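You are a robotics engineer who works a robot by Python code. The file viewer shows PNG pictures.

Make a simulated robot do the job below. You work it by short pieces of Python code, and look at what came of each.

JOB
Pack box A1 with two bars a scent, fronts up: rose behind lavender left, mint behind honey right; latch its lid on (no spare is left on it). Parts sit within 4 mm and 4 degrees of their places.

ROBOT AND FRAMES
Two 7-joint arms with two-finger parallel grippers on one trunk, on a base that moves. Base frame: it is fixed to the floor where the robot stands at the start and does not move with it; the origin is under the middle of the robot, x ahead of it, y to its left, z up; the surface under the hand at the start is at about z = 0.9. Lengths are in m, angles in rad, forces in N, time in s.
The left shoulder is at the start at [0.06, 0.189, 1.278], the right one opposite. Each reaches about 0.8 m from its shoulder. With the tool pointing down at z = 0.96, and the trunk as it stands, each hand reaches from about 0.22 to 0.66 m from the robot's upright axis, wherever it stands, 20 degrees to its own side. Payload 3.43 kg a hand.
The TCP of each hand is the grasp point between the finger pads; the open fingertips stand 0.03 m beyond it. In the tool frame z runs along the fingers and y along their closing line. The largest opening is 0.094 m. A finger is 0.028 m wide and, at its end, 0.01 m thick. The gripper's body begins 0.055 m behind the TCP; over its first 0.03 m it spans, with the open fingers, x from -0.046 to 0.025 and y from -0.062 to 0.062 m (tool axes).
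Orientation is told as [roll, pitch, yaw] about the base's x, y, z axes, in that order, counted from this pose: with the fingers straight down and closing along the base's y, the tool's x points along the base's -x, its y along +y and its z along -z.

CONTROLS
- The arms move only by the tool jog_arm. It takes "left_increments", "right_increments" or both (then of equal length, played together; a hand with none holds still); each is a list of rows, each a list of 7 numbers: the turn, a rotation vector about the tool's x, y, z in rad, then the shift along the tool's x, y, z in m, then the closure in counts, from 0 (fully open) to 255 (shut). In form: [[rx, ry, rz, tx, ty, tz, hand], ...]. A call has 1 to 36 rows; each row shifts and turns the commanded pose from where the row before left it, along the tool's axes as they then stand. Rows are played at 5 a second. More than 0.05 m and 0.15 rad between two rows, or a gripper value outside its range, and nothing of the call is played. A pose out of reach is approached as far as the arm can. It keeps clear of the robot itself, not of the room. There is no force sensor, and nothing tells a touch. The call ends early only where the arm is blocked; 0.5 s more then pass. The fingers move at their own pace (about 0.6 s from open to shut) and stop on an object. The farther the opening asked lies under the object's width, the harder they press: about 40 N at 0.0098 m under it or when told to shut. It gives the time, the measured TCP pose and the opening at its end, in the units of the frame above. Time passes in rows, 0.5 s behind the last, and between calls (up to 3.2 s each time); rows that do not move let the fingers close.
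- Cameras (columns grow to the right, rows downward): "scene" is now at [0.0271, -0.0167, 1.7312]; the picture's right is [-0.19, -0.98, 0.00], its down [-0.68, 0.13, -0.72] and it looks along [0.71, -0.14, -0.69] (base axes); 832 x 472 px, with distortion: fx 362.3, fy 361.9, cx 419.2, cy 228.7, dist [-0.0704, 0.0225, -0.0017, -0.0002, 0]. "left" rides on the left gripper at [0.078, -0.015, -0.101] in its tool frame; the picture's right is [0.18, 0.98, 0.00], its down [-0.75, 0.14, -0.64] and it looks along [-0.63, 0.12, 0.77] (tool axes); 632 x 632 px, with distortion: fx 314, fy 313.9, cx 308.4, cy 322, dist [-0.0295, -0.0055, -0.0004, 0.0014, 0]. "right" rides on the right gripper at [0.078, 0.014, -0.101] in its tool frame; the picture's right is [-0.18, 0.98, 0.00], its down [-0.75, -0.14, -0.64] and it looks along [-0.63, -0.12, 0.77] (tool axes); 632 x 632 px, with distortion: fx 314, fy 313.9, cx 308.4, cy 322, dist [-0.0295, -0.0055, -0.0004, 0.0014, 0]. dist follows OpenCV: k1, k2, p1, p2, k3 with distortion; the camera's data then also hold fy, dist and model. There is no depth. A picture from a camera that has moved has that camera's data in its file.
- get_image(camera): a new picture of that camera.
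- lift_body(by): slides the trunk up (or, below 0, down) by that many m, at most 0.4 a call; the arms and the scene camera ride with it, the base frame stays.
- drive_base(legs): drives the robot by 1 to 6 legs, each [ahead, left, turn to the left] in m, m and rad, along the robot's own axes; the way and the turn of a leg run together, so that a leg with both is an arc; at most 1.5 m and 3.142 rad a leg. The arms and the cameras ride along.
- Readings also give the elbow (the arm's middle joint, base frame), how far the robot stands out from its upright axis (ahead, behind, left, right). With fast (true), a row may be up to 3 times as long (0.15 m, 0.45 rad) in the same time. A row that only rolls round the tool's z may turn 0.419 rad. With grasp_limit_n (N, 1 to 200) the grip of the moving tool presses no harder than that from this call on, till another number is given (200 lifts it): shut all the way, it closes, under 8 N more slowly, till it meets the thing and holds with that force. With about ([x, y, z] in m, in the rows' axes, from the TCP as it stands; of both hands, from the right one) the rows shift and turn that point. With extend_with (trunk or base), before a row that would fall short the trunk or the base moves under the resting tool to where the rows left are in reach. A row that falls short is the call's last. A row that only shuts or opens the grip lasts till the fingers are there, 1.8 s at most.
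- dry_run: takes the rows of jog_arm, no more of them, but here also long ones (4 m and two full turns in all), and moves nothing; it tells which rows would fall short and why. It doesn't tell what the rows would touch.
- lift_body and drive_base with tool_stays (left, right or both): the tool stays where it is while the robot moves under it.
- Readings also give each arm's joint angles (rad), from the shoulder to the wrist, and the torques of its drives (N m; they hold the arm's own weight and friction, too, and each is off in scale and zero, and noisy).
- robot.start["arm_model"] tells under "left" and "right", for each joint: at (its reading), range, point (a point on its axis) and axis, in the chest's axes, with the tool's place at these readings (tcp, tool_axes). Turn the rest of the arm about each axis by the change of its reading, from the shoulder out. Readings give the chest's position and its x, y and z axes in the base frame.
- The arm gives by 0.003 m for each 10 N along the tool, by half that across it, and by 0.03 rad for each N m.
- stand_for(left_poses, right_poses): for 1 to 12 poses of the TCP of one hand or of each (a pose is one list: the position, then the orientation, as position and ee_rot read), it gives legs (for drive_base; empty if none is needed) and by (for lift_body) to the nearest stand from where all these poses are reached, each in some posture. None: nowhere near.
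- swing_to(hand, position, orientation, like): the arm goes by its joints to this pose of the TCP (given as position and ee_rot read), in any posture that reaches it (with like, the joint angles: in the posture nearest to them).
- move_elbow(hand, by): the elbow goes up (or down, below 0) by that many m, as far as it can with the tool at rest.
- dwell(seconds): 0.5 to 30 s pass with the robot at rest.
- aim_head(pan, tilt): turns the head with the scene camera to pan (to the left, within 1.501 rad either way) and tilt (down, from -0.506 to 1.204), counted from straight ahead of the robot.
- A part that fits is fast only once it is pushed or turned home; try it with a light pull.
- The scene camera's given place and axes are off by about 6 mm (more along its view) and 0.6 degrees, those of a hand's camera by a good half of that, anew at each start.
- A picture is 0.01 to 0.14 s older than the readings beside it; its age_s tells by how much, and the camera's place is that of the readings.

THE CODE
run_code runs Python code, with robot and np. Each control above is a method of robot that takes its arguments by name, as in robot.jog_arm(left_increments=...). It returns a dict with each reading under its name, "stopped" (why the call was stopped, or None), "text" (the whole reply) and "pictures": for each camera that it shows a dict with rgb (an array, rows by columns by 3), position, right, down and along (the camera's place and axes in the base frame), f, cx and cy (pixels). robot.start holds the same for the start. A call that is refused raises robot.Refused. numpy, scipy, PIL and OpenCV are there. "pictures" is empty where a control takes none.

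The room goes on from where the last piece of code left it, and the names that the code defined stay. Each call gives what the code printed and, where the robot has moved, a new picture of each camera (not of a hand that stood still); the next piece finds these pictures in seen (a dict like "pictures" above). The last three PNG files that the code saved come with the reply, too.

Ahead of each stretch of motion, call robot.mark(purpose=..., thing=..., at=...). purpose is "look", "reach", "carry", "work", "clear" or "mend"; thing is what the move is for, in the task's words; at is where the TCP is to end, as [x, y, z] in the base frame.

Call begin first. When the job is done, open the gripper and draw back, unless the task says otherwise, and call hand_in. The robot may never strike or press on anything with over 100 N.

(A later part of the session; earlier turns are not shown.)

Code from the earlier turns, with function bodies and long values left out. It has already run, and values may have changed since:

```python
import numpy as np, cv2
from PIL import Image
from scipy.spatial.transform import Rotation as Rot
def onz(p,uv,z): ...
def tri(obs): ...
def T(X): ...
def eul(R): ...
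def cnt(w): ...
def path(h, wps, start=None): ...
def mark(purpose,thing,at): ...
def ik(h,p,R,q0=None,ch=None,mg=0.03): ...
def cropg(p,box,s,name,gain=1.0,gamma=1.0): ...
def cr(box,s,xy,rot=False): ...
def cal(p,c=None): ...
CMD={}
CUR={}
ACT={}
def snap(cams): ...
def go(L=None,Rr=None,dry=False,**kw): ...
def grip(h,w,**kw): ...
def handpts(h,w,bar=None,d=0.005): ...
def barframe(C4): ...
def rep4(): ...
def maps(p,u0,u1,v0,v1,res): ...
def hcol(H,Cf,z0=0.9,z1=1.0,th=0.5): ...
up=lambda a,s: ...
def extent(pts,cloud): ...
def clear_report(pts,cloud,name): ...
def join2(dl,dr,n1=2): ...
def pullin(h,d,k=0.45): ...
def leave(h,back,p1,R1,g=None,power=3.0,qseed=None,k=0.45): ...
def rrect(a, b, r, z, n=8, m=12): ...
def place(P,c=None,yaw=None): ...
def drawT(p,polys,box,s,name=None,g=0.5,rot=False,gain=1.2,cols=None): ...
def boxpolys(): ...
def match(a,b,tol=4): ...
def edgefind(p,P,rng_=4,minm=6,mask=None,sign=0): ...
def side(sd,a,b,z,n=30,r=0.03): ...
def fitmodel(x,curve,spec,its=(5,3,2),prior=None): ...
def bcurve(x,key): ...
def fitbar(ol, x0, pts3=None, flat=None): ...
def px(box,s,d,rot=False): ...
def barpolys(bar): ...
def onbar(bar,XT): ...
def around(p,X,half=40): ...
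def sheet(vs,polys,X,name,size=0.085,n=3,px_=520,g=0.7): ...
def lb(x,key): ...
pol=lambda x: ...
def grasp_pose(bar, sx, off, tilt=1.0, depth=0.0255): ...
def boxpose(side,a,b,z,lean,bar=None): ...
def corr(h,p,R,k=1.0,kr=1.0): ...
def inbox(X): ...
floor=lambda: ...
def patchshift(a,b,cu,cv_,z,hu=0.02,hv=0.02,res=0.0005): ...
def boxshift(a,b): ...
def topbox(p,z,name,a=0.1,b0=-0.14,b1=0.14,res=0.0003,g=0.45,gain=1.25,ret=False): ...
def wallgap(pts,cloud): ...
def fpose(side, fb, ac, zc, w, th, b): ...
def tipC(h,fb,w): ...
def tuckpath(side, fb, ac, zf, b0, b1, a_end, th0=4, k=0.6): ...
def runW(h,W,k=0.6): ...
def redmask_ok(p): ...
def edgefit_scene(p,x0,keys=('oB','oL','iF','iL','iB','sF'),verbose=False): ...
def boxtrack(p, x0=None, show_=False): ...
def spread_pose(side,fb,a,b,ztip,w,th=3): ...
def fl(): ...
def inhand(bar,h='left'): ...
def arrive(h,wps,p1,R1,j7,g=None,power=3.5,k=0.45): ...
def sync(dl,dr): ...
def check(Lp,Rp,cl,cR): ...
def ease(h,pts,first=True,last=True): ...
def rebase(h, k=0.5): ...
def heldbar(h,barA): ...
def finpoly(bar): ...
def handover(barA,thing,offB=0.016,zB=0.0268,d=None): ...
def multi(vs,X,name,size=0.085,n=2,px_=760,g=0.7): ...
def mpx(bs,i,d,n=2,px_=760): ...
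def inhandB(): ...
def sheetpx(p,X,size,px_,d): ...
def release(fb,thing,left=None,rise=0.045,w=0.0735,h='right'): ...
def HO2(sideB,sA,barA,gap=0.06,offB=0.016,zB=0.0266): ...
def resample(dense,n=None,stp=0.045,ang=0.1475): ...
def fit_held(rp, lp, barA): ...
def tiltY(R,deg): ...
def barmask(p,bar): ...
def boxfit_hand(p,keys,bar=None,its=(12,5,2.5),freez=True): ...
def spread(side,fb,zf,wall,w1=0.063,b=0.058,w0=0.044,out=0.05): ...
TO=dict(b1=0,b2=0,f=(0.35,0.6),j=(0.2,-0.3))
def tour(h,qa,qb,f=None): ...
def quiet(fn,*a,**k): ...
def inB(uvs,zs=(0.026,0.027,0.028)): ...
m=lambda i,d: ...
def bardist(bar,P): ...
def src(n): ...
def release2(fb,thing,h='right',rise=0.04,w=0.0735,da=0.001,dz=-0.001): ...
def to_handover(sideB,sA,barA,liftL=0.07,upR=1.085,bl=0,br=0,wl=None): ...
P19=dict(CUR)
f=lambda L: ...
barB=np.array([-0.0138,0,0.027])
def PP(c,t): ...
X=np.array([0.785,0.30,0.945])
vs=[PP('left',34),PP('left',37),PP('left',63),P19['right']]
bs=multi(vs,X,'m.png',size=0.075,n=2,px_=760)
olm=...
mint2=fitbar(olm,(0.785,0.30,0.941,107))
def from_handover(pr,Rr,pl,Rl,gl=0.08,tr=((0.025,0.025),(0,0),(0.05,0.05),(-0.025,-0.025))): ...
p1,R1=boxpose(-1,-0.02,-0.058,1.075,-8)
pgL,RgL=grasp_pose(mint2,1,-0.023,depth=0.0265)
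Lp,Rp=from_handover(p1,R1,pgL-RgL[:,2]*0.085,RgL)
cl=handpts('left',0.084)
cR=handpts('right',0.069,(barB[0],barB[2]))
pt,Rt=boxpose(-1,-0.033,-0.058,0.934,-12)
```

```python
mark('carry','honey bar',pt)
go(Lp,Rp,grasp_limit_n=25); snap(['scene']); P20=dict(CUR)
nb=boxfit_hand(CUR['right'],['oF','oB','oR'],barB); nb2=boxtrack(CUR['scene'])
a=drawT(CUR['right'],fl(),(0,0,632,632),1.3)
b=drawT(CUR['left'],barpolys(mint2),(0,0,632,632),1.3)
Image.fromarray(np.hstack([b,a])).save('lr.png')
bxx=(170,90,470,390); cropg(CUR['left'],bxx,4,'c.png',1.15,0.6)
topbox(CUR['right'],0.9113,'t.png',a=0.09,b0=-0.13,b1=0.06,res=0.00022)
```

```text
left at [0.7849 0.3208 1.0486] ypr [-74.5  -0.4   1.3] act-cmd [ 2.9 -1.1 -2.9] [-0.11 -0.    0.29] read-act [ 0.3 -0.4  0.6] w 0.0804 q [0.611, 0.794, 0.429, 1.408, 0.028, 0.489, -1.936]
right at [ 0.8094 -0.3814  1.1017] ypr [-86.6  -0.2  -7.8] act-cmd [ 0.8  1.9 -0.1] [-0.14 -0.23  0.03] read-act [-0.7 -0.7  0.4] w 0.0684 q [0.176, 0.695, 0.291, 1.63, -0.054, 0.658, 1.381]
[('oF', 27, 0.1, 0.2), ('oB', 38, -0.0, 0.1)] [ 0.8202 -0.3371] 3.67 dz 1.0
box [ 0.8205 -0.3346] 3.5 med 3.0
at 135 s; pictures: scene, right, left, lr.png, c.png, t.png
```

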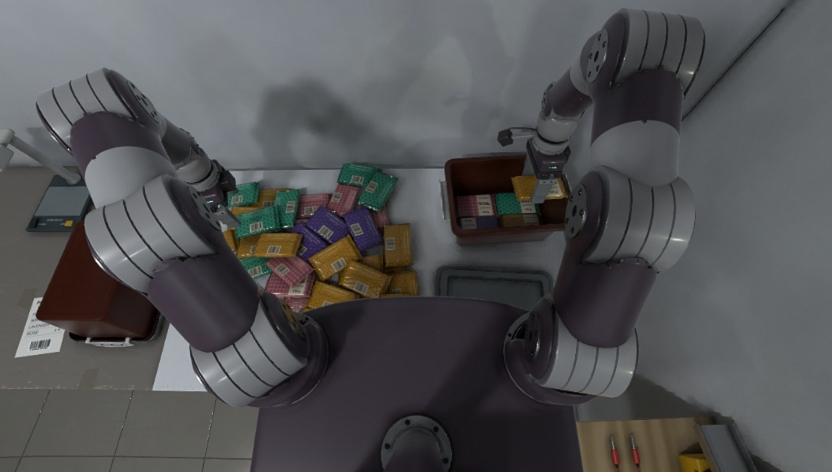

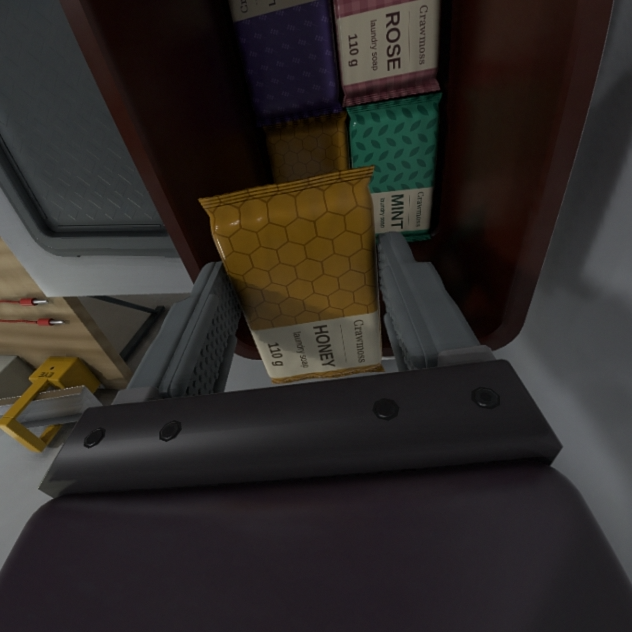

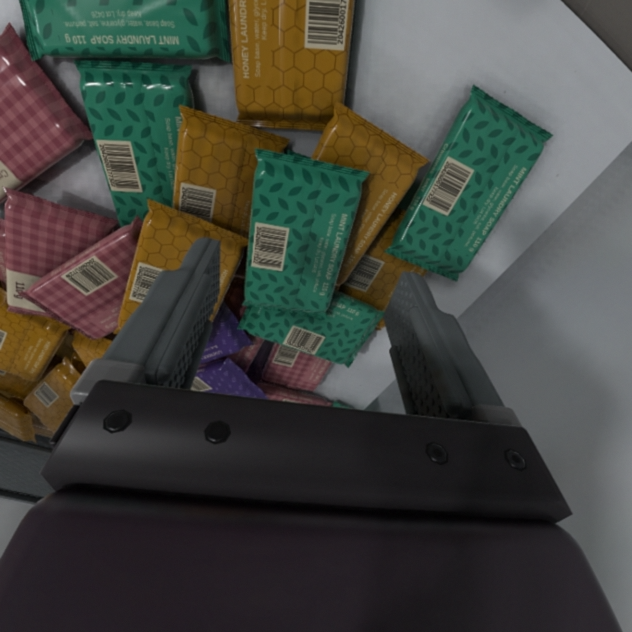

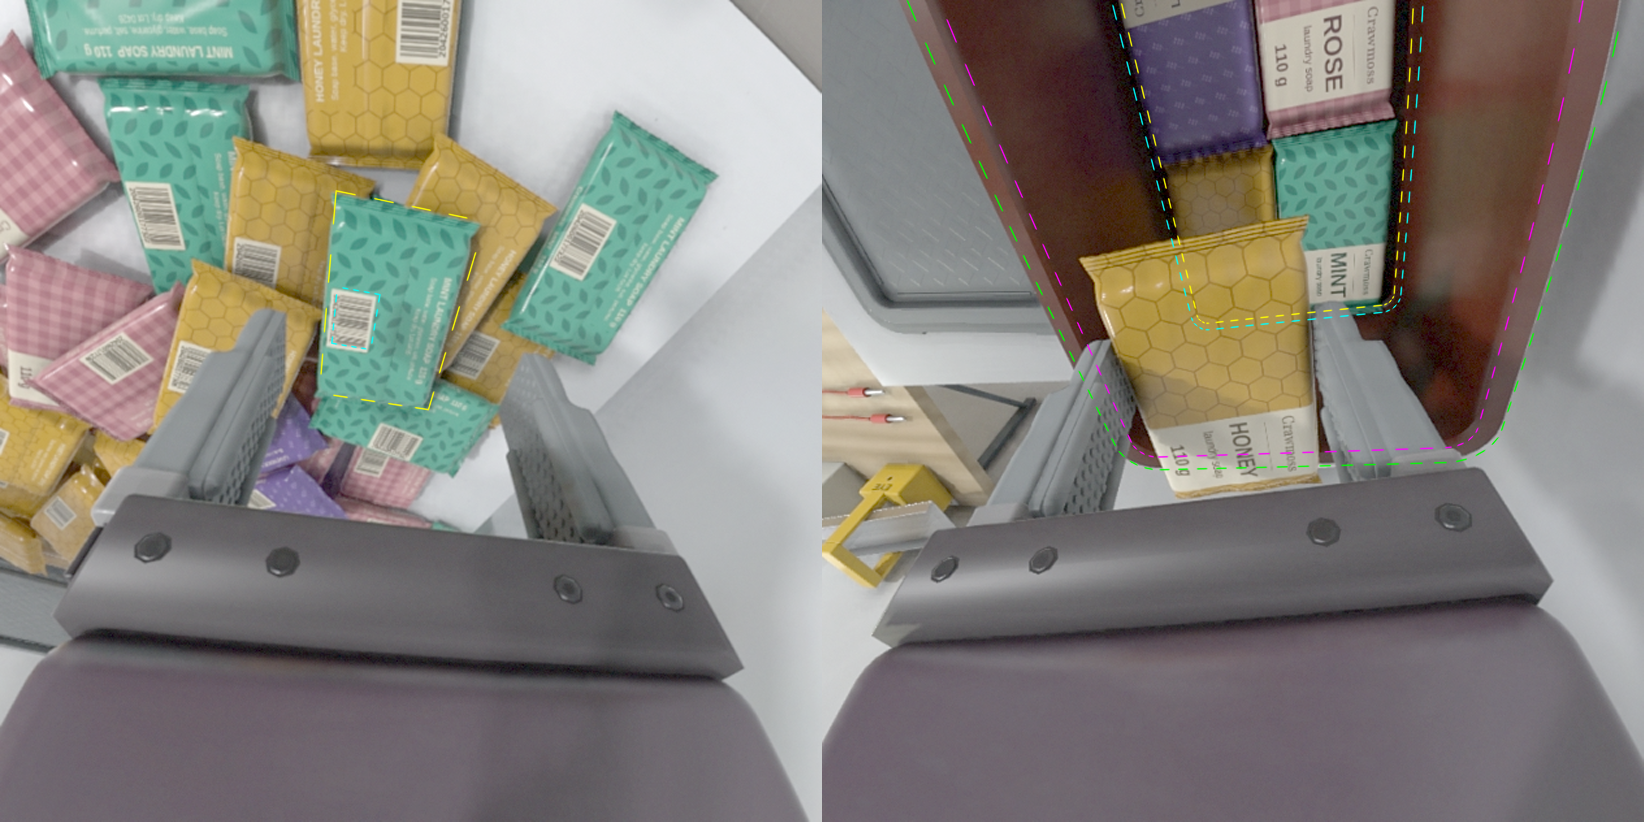

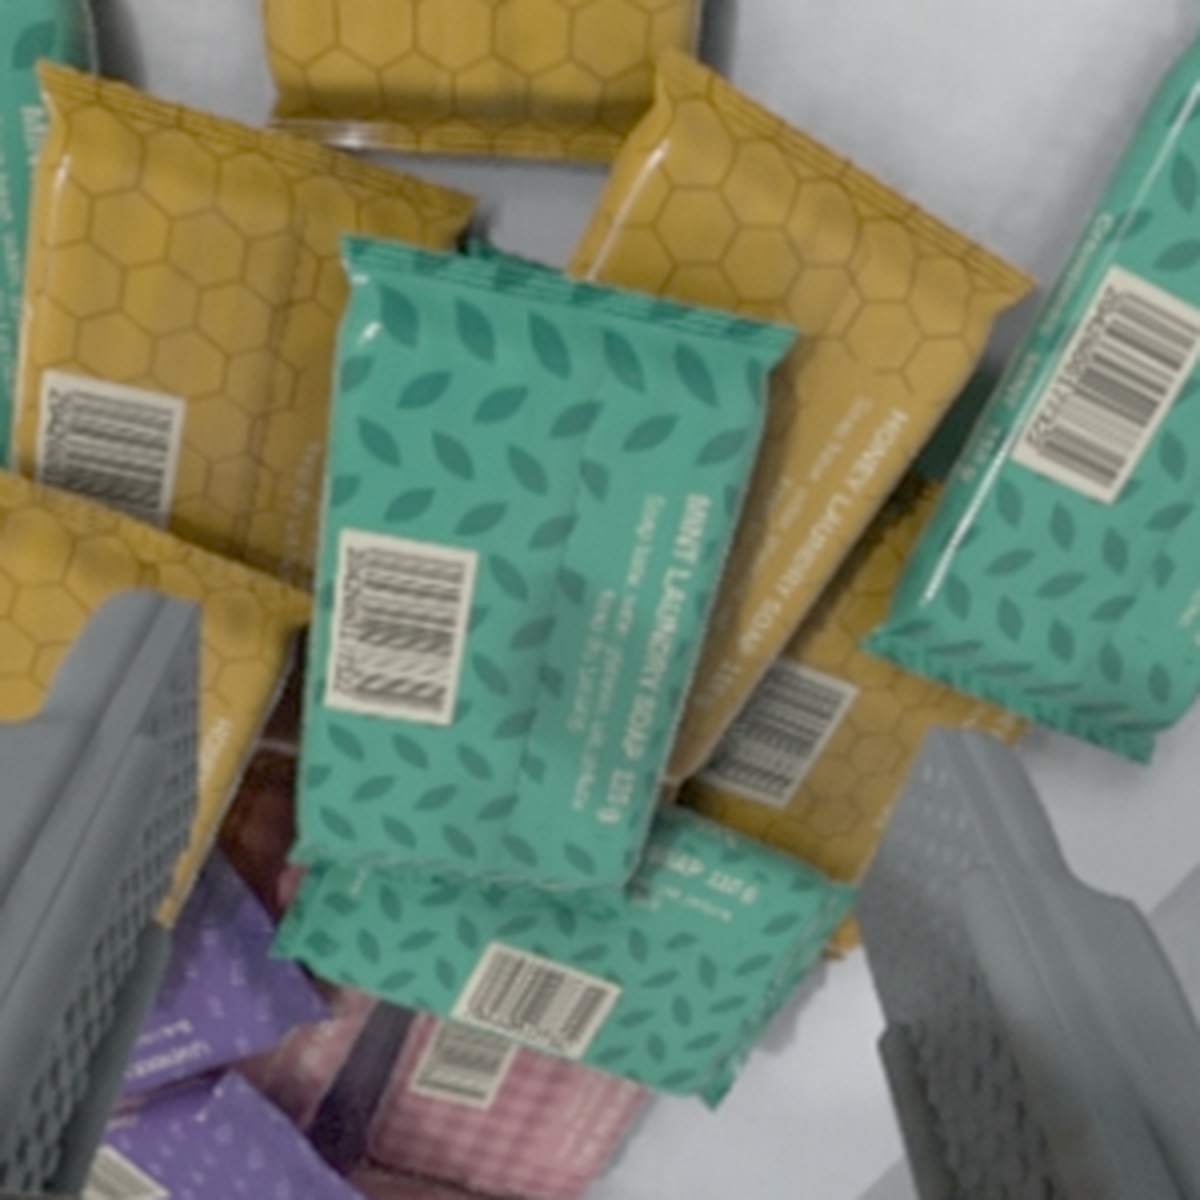

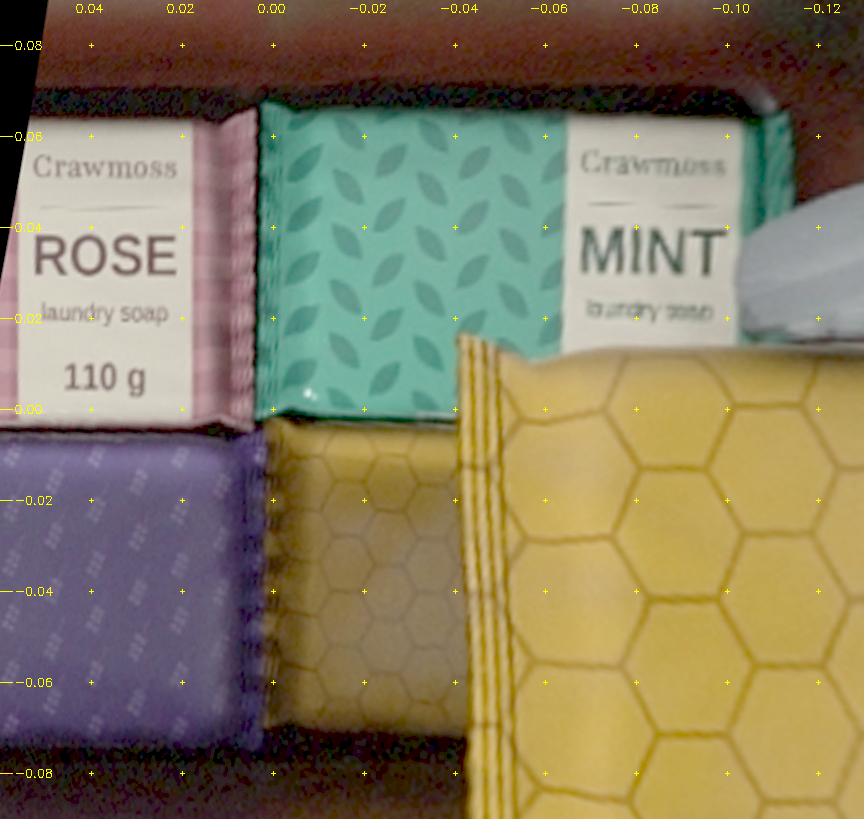

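```python
BOX=dict(c=np.array([0.8208,-0.3364]),yaw=3.6)
om=px(bxx,4,dict(pp=(340,233),pm=(800,327),mp=(286,860),po=(341,529),pi=(477,551),mi=(451,723),mo=(324,707)))
mint2=fitbar(olm+[(CUR['left'],om)],(0.785,0.30,0.941,107)); m2=fitbar([(CUR['left'],om)],(0.785,0.30,0.941,107))
# neighbours: triangulate corners with the earlier views
def tri3(o): 
    X,e=tri([(cal(p),uv) for p,uv in o]); return T(X),e
p34,p37=PP('left',34),PP('left',37)
hA=fitbar([(CUR['left'],px(bxx,4,dict(pp=(36,58),pm=(476,197),po=(45,370),pi=(187,397))))],(0.75,0.33,0.925,100))
hB=fitbar([(CUR['left'],px(bxx,4,dict(pp=(660,50),pm=(1035,285),mm=(676,797))))],(0.83,0.33,0.925,85))
pgL,RgL=grasp_pose(mint2,1,-0.023,depth=0.0265); print(pgL,eul(RgL))
HP=handpts('left',0.08,d=0.002)@RgL.T+pgL
print(bardist(hA,HP),bardist(hB,HP))
tips=[np.array([[x,s*y,0.03] for x,y in((-.014,.04),(.014,.04),(.014,.05),(-.014,.05),(-.014,.04))]) for s in(1,-1)]
tips=[np.vstack([np.linspace(t[i],t[i+1],4) for i in range(4)])@RgL.T+pgL for t in tips]
sheet([CUR['left'],p34,p37,P19['right']],barpolys(mint2)[:1]+tips+barpolys(hA)[:1]+barpolys(hB)[:1],mint2[0],'m.png',size=0.11,n=2,px_=760)
```

```text
bar [0.7896 0.2987 0.9413] yaw a 105.4 slope a,b [-0.4 -1.5] res 2.3 1.0
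bar [0.7884 0.299  0.9428] yaw a 104.7 slope a,b [-0.7  1.1] res 0.8 0.36
bar [0.7351 0.2929 0.9279] yaw a 100.5 slope a,b [-13.5  15.8] res 0.5 0.27
bar [0.8079 0.3261 0.9214] yaw a 89.4 slope a,b [ 2.2 -3.3] res 0.0 0.0
[0.7827 0.3209 0.9677] [-74.6389  -0.4      1.541 ]
0.0014734555700794561 0.007733845940782819
at 135 s; pictures: m.png
```

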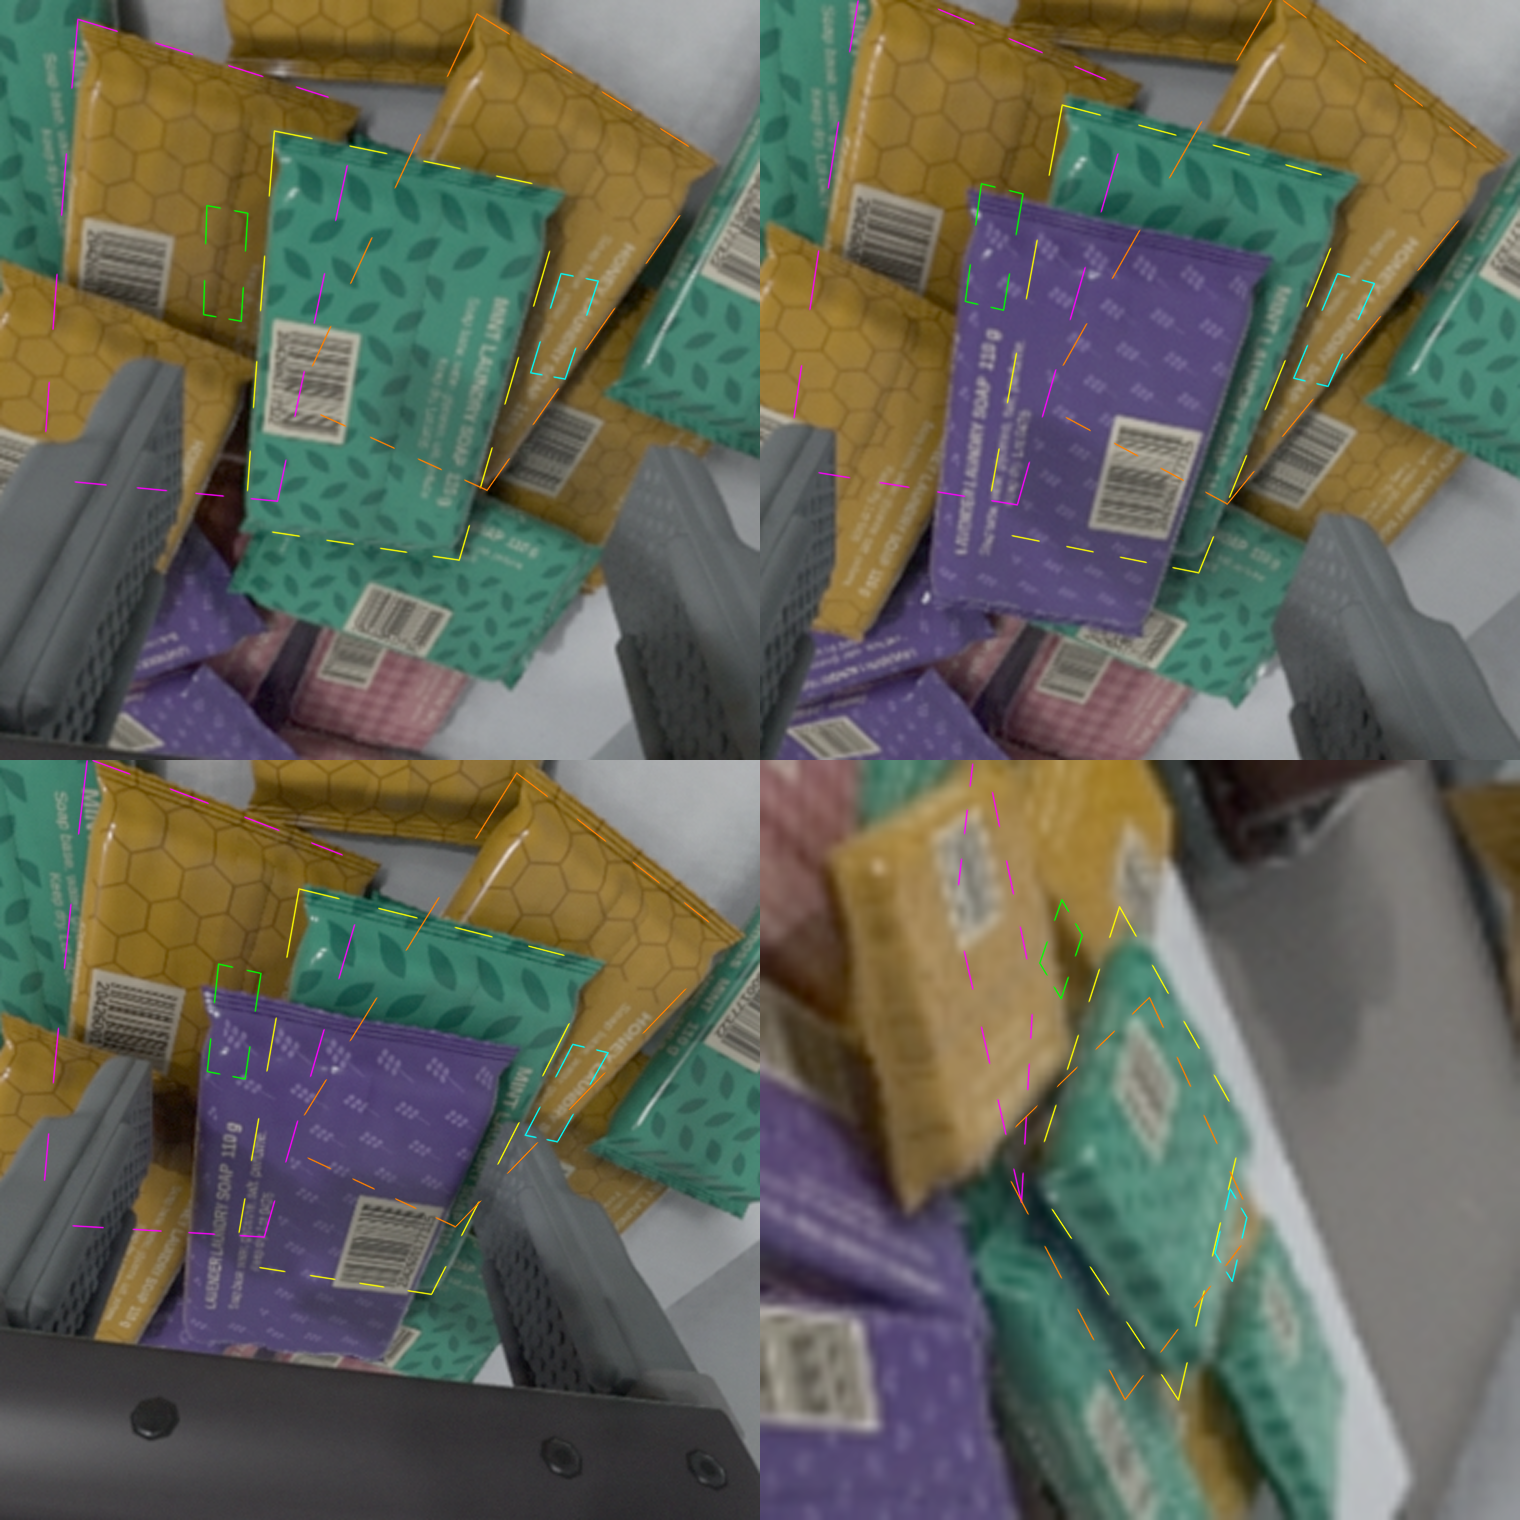

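```python
o=[(CUR['left'],cr(bxx,4,(318,600))),(P19['right'],sheetpx(P19['right'],mint2[0],0.11,760,dict(a=(310,262)))['a'])]
Xc,e=tri3(o); print(Xc,e, RgL.T@(Xc-pgL))
o=[(CUR['left'],(149,200)),(P19['right'],sheetpx(P19['right'],mint2[0],0.11,760,dict(a=(235,15)))['a'])]
Xd,e=tri3(o); print(Xd,e, RgL.T@(Xd-pgL))
for z in(0.935,0.945,0.955):
    X=T(onz(cal(CUR['left']),[cr(bxx,4,(318,600)),cr(bxx,4,(200,548))],z)); print(z,(X-pgL)@RgL)
```

```text
[0.7548 0.2891 0.94  ] [array([-2.7, -1.9]), array([0.6, 1.2])] [-0.023  -0.036   0.0268]
[0.6941 0.2907 0.947 ] [array([3.7, 2. ]), array([-0.3, -1.4])] [-0.0055 -0.094   0.0182]
0.935 [[-0.0266 -0.0347  0.0319]
 [-0.0204 -0.0555  0.0313]]
0.945 [[-0.0216 -0.0336  0.0219]
 [-0.0157 -0.0533  0.0214]]
0.955 [[-0.0166 -0.0324  0.0119]
 [-0.011  -0.0512  0.0114]]
at 135 s; pictures: none, as the robot has not moved
```

```python
mint2=(np.array([0.7888,0.2989,0.9418]),Rot.from_euler('xyz',[-0.5,0.4,105],degrees=True).as_matrix())
pgL,RgL=grasp_pose(mint2,1,-0.026,depth=0.0265)
pl,Rl=corr('left',pgL,RgL,0.6,0.7)
Lp=path('left',[(pl-Rl[:,2]*0.03,Rl,cnt(0.079),2),(pl-Rl[:,2]*0.008,None,None,2),(pl,None,None,2)])
pt,Rt=boxpose(-1,-0.031,-0.058,0.955,-12); pr,Rr=corr('right',pt,Rt,0.7,0.7)
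Rp=ease('right',path('right',[(pr,Rr,None,4)]))
print(len(Lp),len(Rp),wallgap(Rp,cR))
assert go(Lp,Rp,dry=True)
go(Lp,Rp,grasp_limit_n=25); snap(['scene']); P21=dict(CUR)
print('bar',inbox(ACT['right'][0]+ACT['right'][1]@barB), 'left err',ACT['left'][1].T@(ACT['left'][0]-pgL))
bxx=(220,180,430,410); cropg(CUR['left'],bxx,5,'c.png',1.15,0.55)
topbox(CUR['right'],0.9113,'t.png',a=0.09,b0=-0.13,b1=0.06,res=0.00022)
```

```text
6 6 [9000.    14.    10.8    7.6    5.5    4.4]
6 every row is in reach
left at [0.779  0.326  0.9706] ypr [-75.   -0.3   0.5] act-cmd [-1.1  1.2  0.7] [ 0.07 -0.01  0.2 ] read-act [-1.1 -1.3 -0.3] w 0.0787 q [0.623, 0.984, 0.45, 1.288, 0.021, 0.41, -1.953]
right at [ 0.797  -0.3845  0.9771] ypr [-86.6   0.4 -12.2] act-cmd [-0.6 -1.1 -4.4] [ 0.27  0.03 -0.19] read-act [-0.7  0.3  1.9] w 0.0684 q [0.18, 1.0, 0.347, 1.44, -0.082, 0.562, 1.405]
bar [[-0.0325 -0.0602  0.9506]] left err [ 0.0025 -0.0022 -0.0025]
at 137 s; pictures: scene, right, left, c.png, t.png
```

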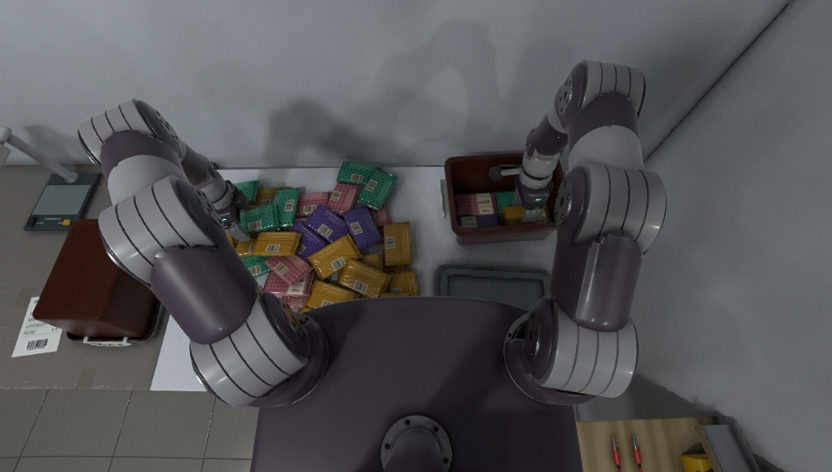

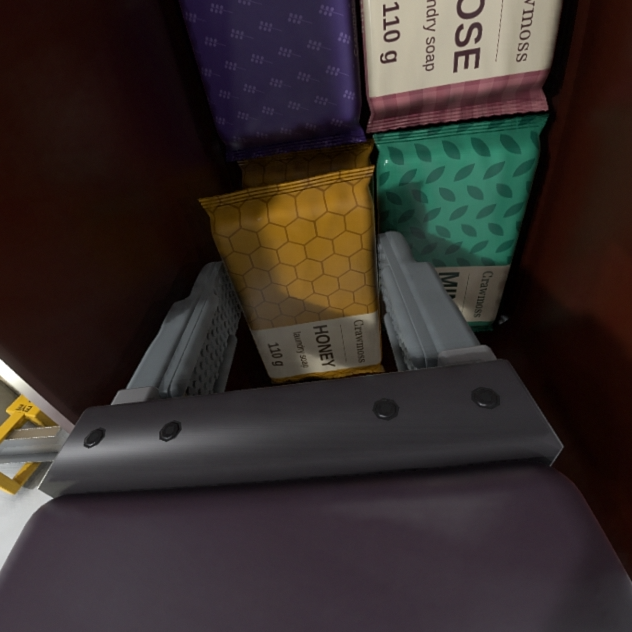

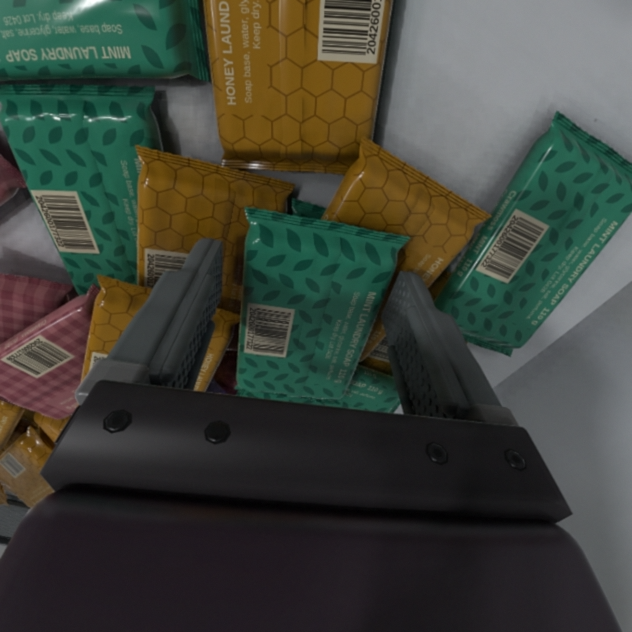

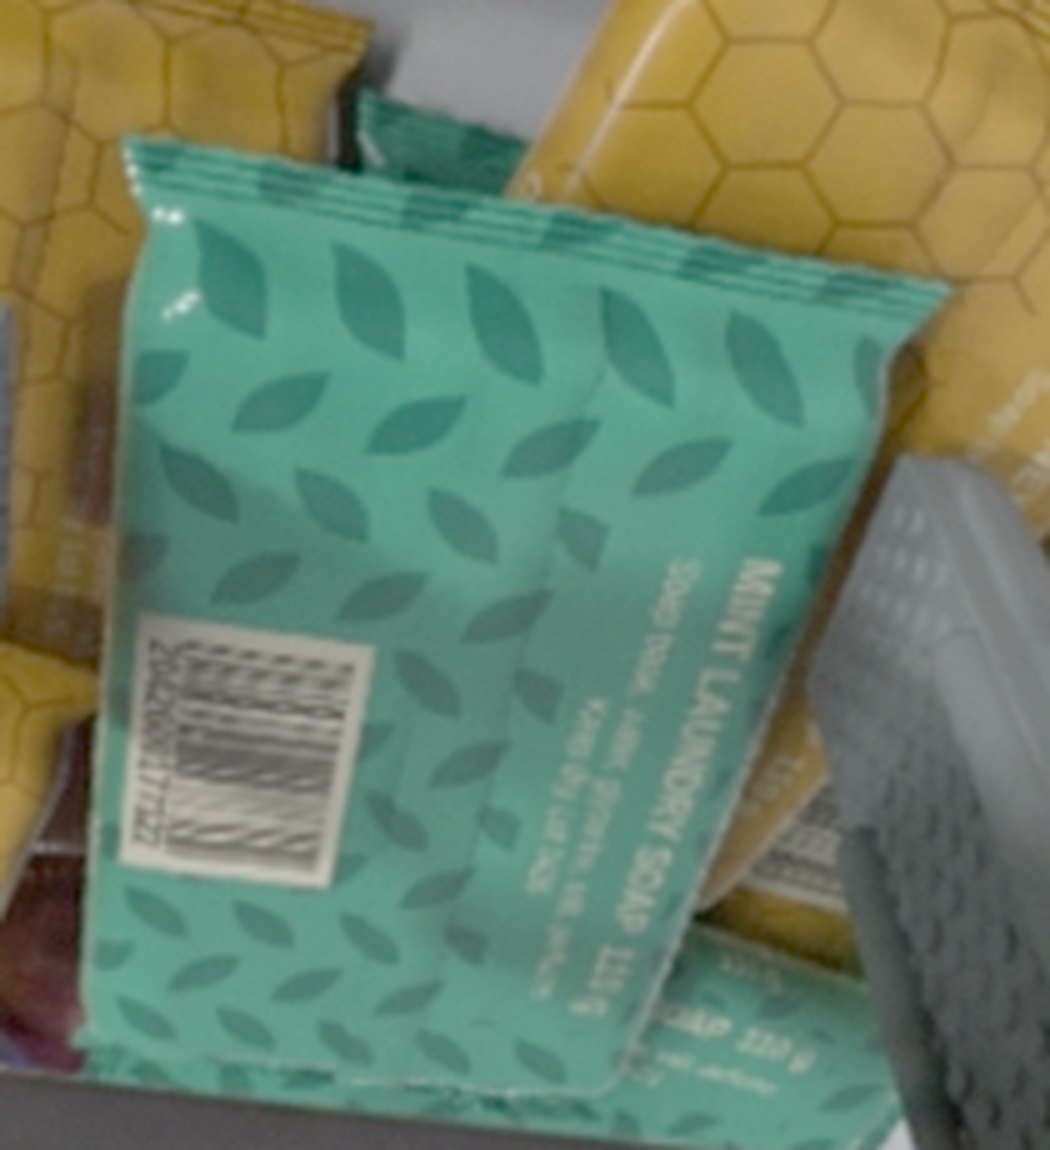

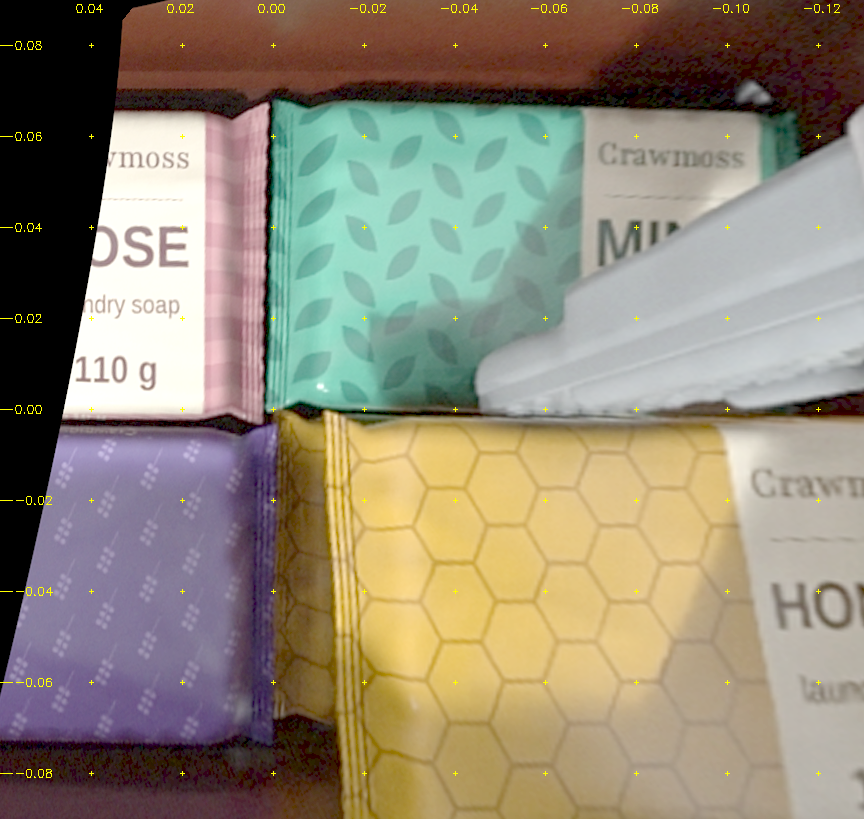

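```python
om=px(bxx,5,dict(pp=(122,135),pm=(952,288),mp=(74,1048),po=(141,615),pi=(375,645),mi=(330,888),mo=(120,861)))
hb=fitbar([(CUR['left'],om)],(0.785,0.30,0.941,107)); p,R=ACT['left']; print(R.T@(hb[0]-p), np.degrees(Rot.from_matrix(R.T@hb[1]@np.diag([1,-1,-1])).as_rotvec()))
drawT(CUR['right'],fl(),(0,0,632,500),2.4,'c.png',g=0.4)
q=cal(CUR['right']); print(inbox(T(q['position'])))
```

```text
bar [0.7889 0.3012 0.943 ] yaw a 105.1 slope a,b [-1.2 -0.5] res 0.7 0.4
[-0.0264  0.0029  0.0278] [ 0.0034 -0.9211 -0.1248]
[[0.0109 0.0289 1.071 ]]
at 137 s; pictures: c.png
```

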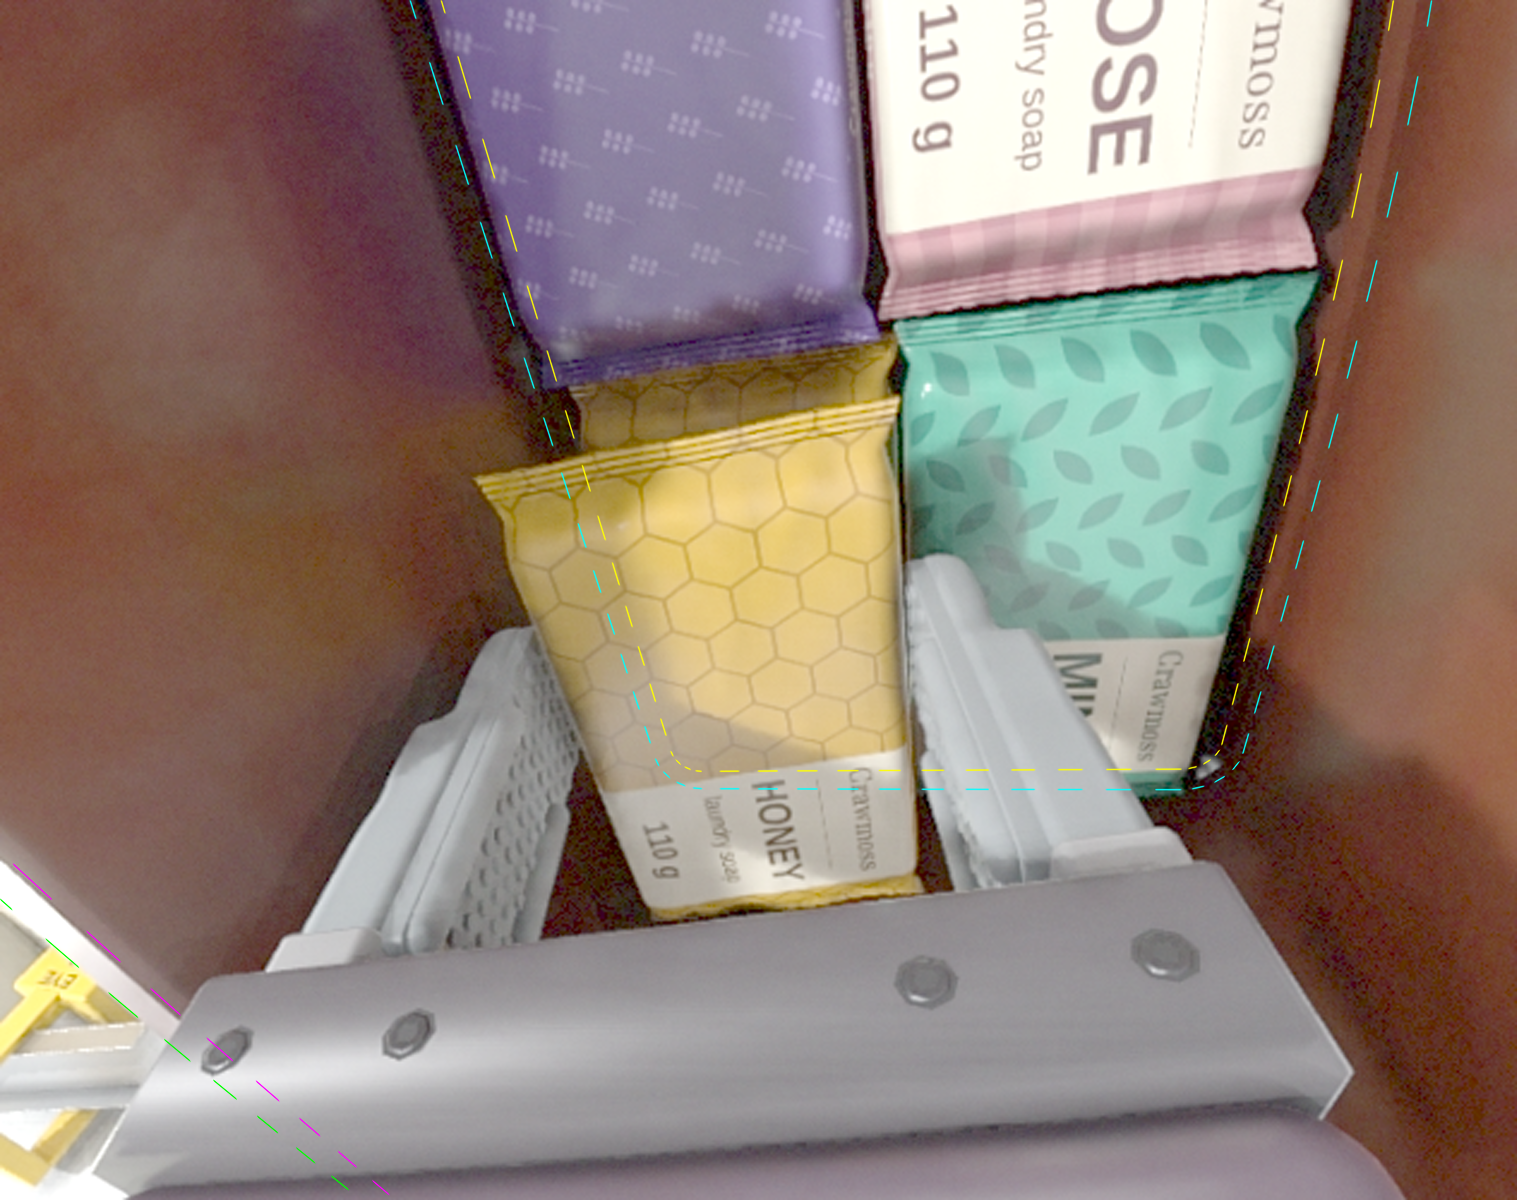

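```python
keep=BOX; BOX=dict(c=np.array([0.8157,-0.3393]),yaw=4.9)
ims=[topbox(PP('right',t),0.9113,None,a=0.09,b0=-0.04,b1=0.06,res=0.0002) for t in(65,67,70)]
BOX=keep
Image.fromarray(np.hstack(ims)).save('t.png')
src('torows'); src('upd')
```

```text
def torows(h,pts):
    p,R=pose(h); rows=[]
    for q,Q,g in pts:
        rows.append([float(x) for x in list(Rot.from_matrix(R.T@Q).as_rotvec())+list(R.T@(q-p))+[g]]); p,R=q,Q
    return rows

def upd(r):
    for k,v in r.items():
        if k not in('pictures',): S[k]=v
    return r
at 137 s; pictures: t.png
```

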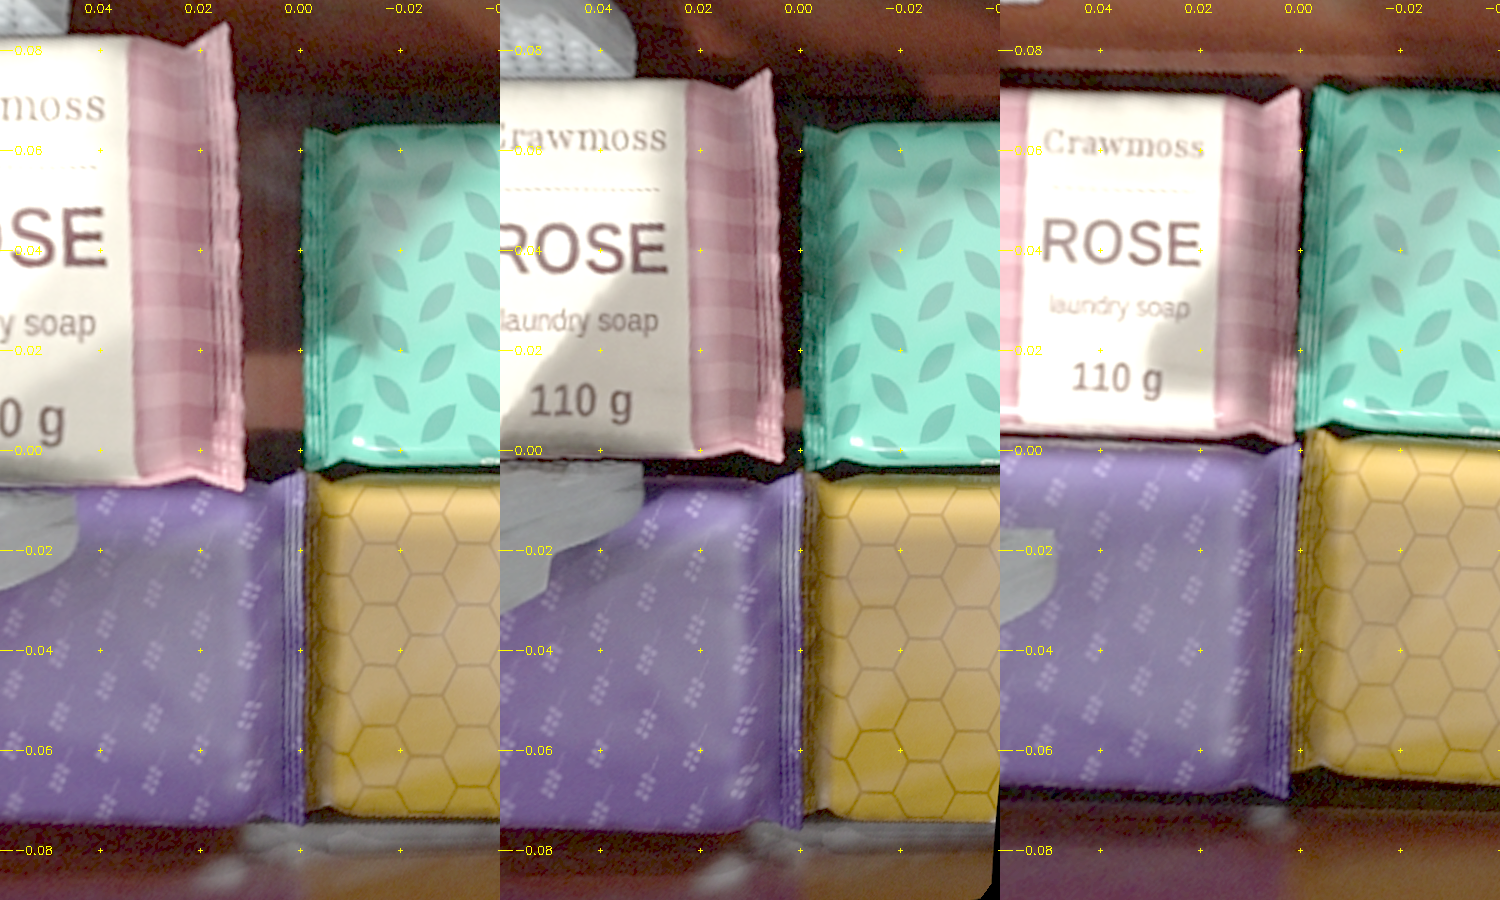

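```python
p,R=CMD['left']; Lp=path('left',[(p+R@[0,0.0026,0.0012],None,None,3)])
pt,Rt=boxpose(-1,-0.028,-0.058,0.9345,-13); pr,Rr=corr('right',pt,Rt,0.75,0.7)
Rp=ease('right',path('right',[(pr,Rr,None,2)]),first=False)
go(Lp,Rp,grasp_limit_n=25)
print('bar',inbox(ACT['right'][0]+ACT['right'][1]@barB), tipC('right',-1,0.069))
print('mint in left',ACT['left'][1].T@(hb[0]-ACT['left'][0]))
mark('reach','mint bar',CMD['left'][0]); grip('left',0.0,grasp_limit_n=25); snap(['scene']); P22=dict(CUR)
cropg(CUR['left'],bxx,5,'c.png',1.15,0.55)
topbox(CUR['right'],0.9113,'t.png',a=0.09,b0=-0.13,b1=0.06,res=0.00022)
```

```text
left at [0.7815 0.3258 0.9703] ypr [-75.   -0.2   0.5] act-cmd [-1.1  0.4  1.6] [0.09 0.02 0.19] read-act [ 1.2 -1.  -2. ] w 0.0787 q [0.621, 0.993, 0.445, 1.278, 0.021, 0.415, -1.951]
right at [ 0.8031 -0.3798  0.9635] ypr [-86.3  -0.1 -12.9] act-cmd [ 1.   1.3 -0.6] [ 0.11 -0.12  0.02] read-act [-1.9 -1.8 -0. ] w 0.0684 q [0.164, 1.061, 0.337, 1.384, -0.093, 0.579, 1.424]
bar [[-0.0263 -0.056   0.9372]] [[ 0.0066 -0.0421  0.9266]
 [-0.0607 -0.0423  0.942 ]]
mint in left [-0.0256  0.0005  0.0274]
left at [0.7819 0.3259 0.97  ] ypr [-74.9  -0.2   0.4] act-cmd [-0.7  0.5  1.3] [0.09 0.11 0.26] read-act [ 1.1 -1.  -2. ] w 0.0682 q [0.621, 0.997, 0.443, 1.274, 0.019, 0.419, -1.946]
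at 139 s; pictures: scene, right, left, c.png, t.png
```

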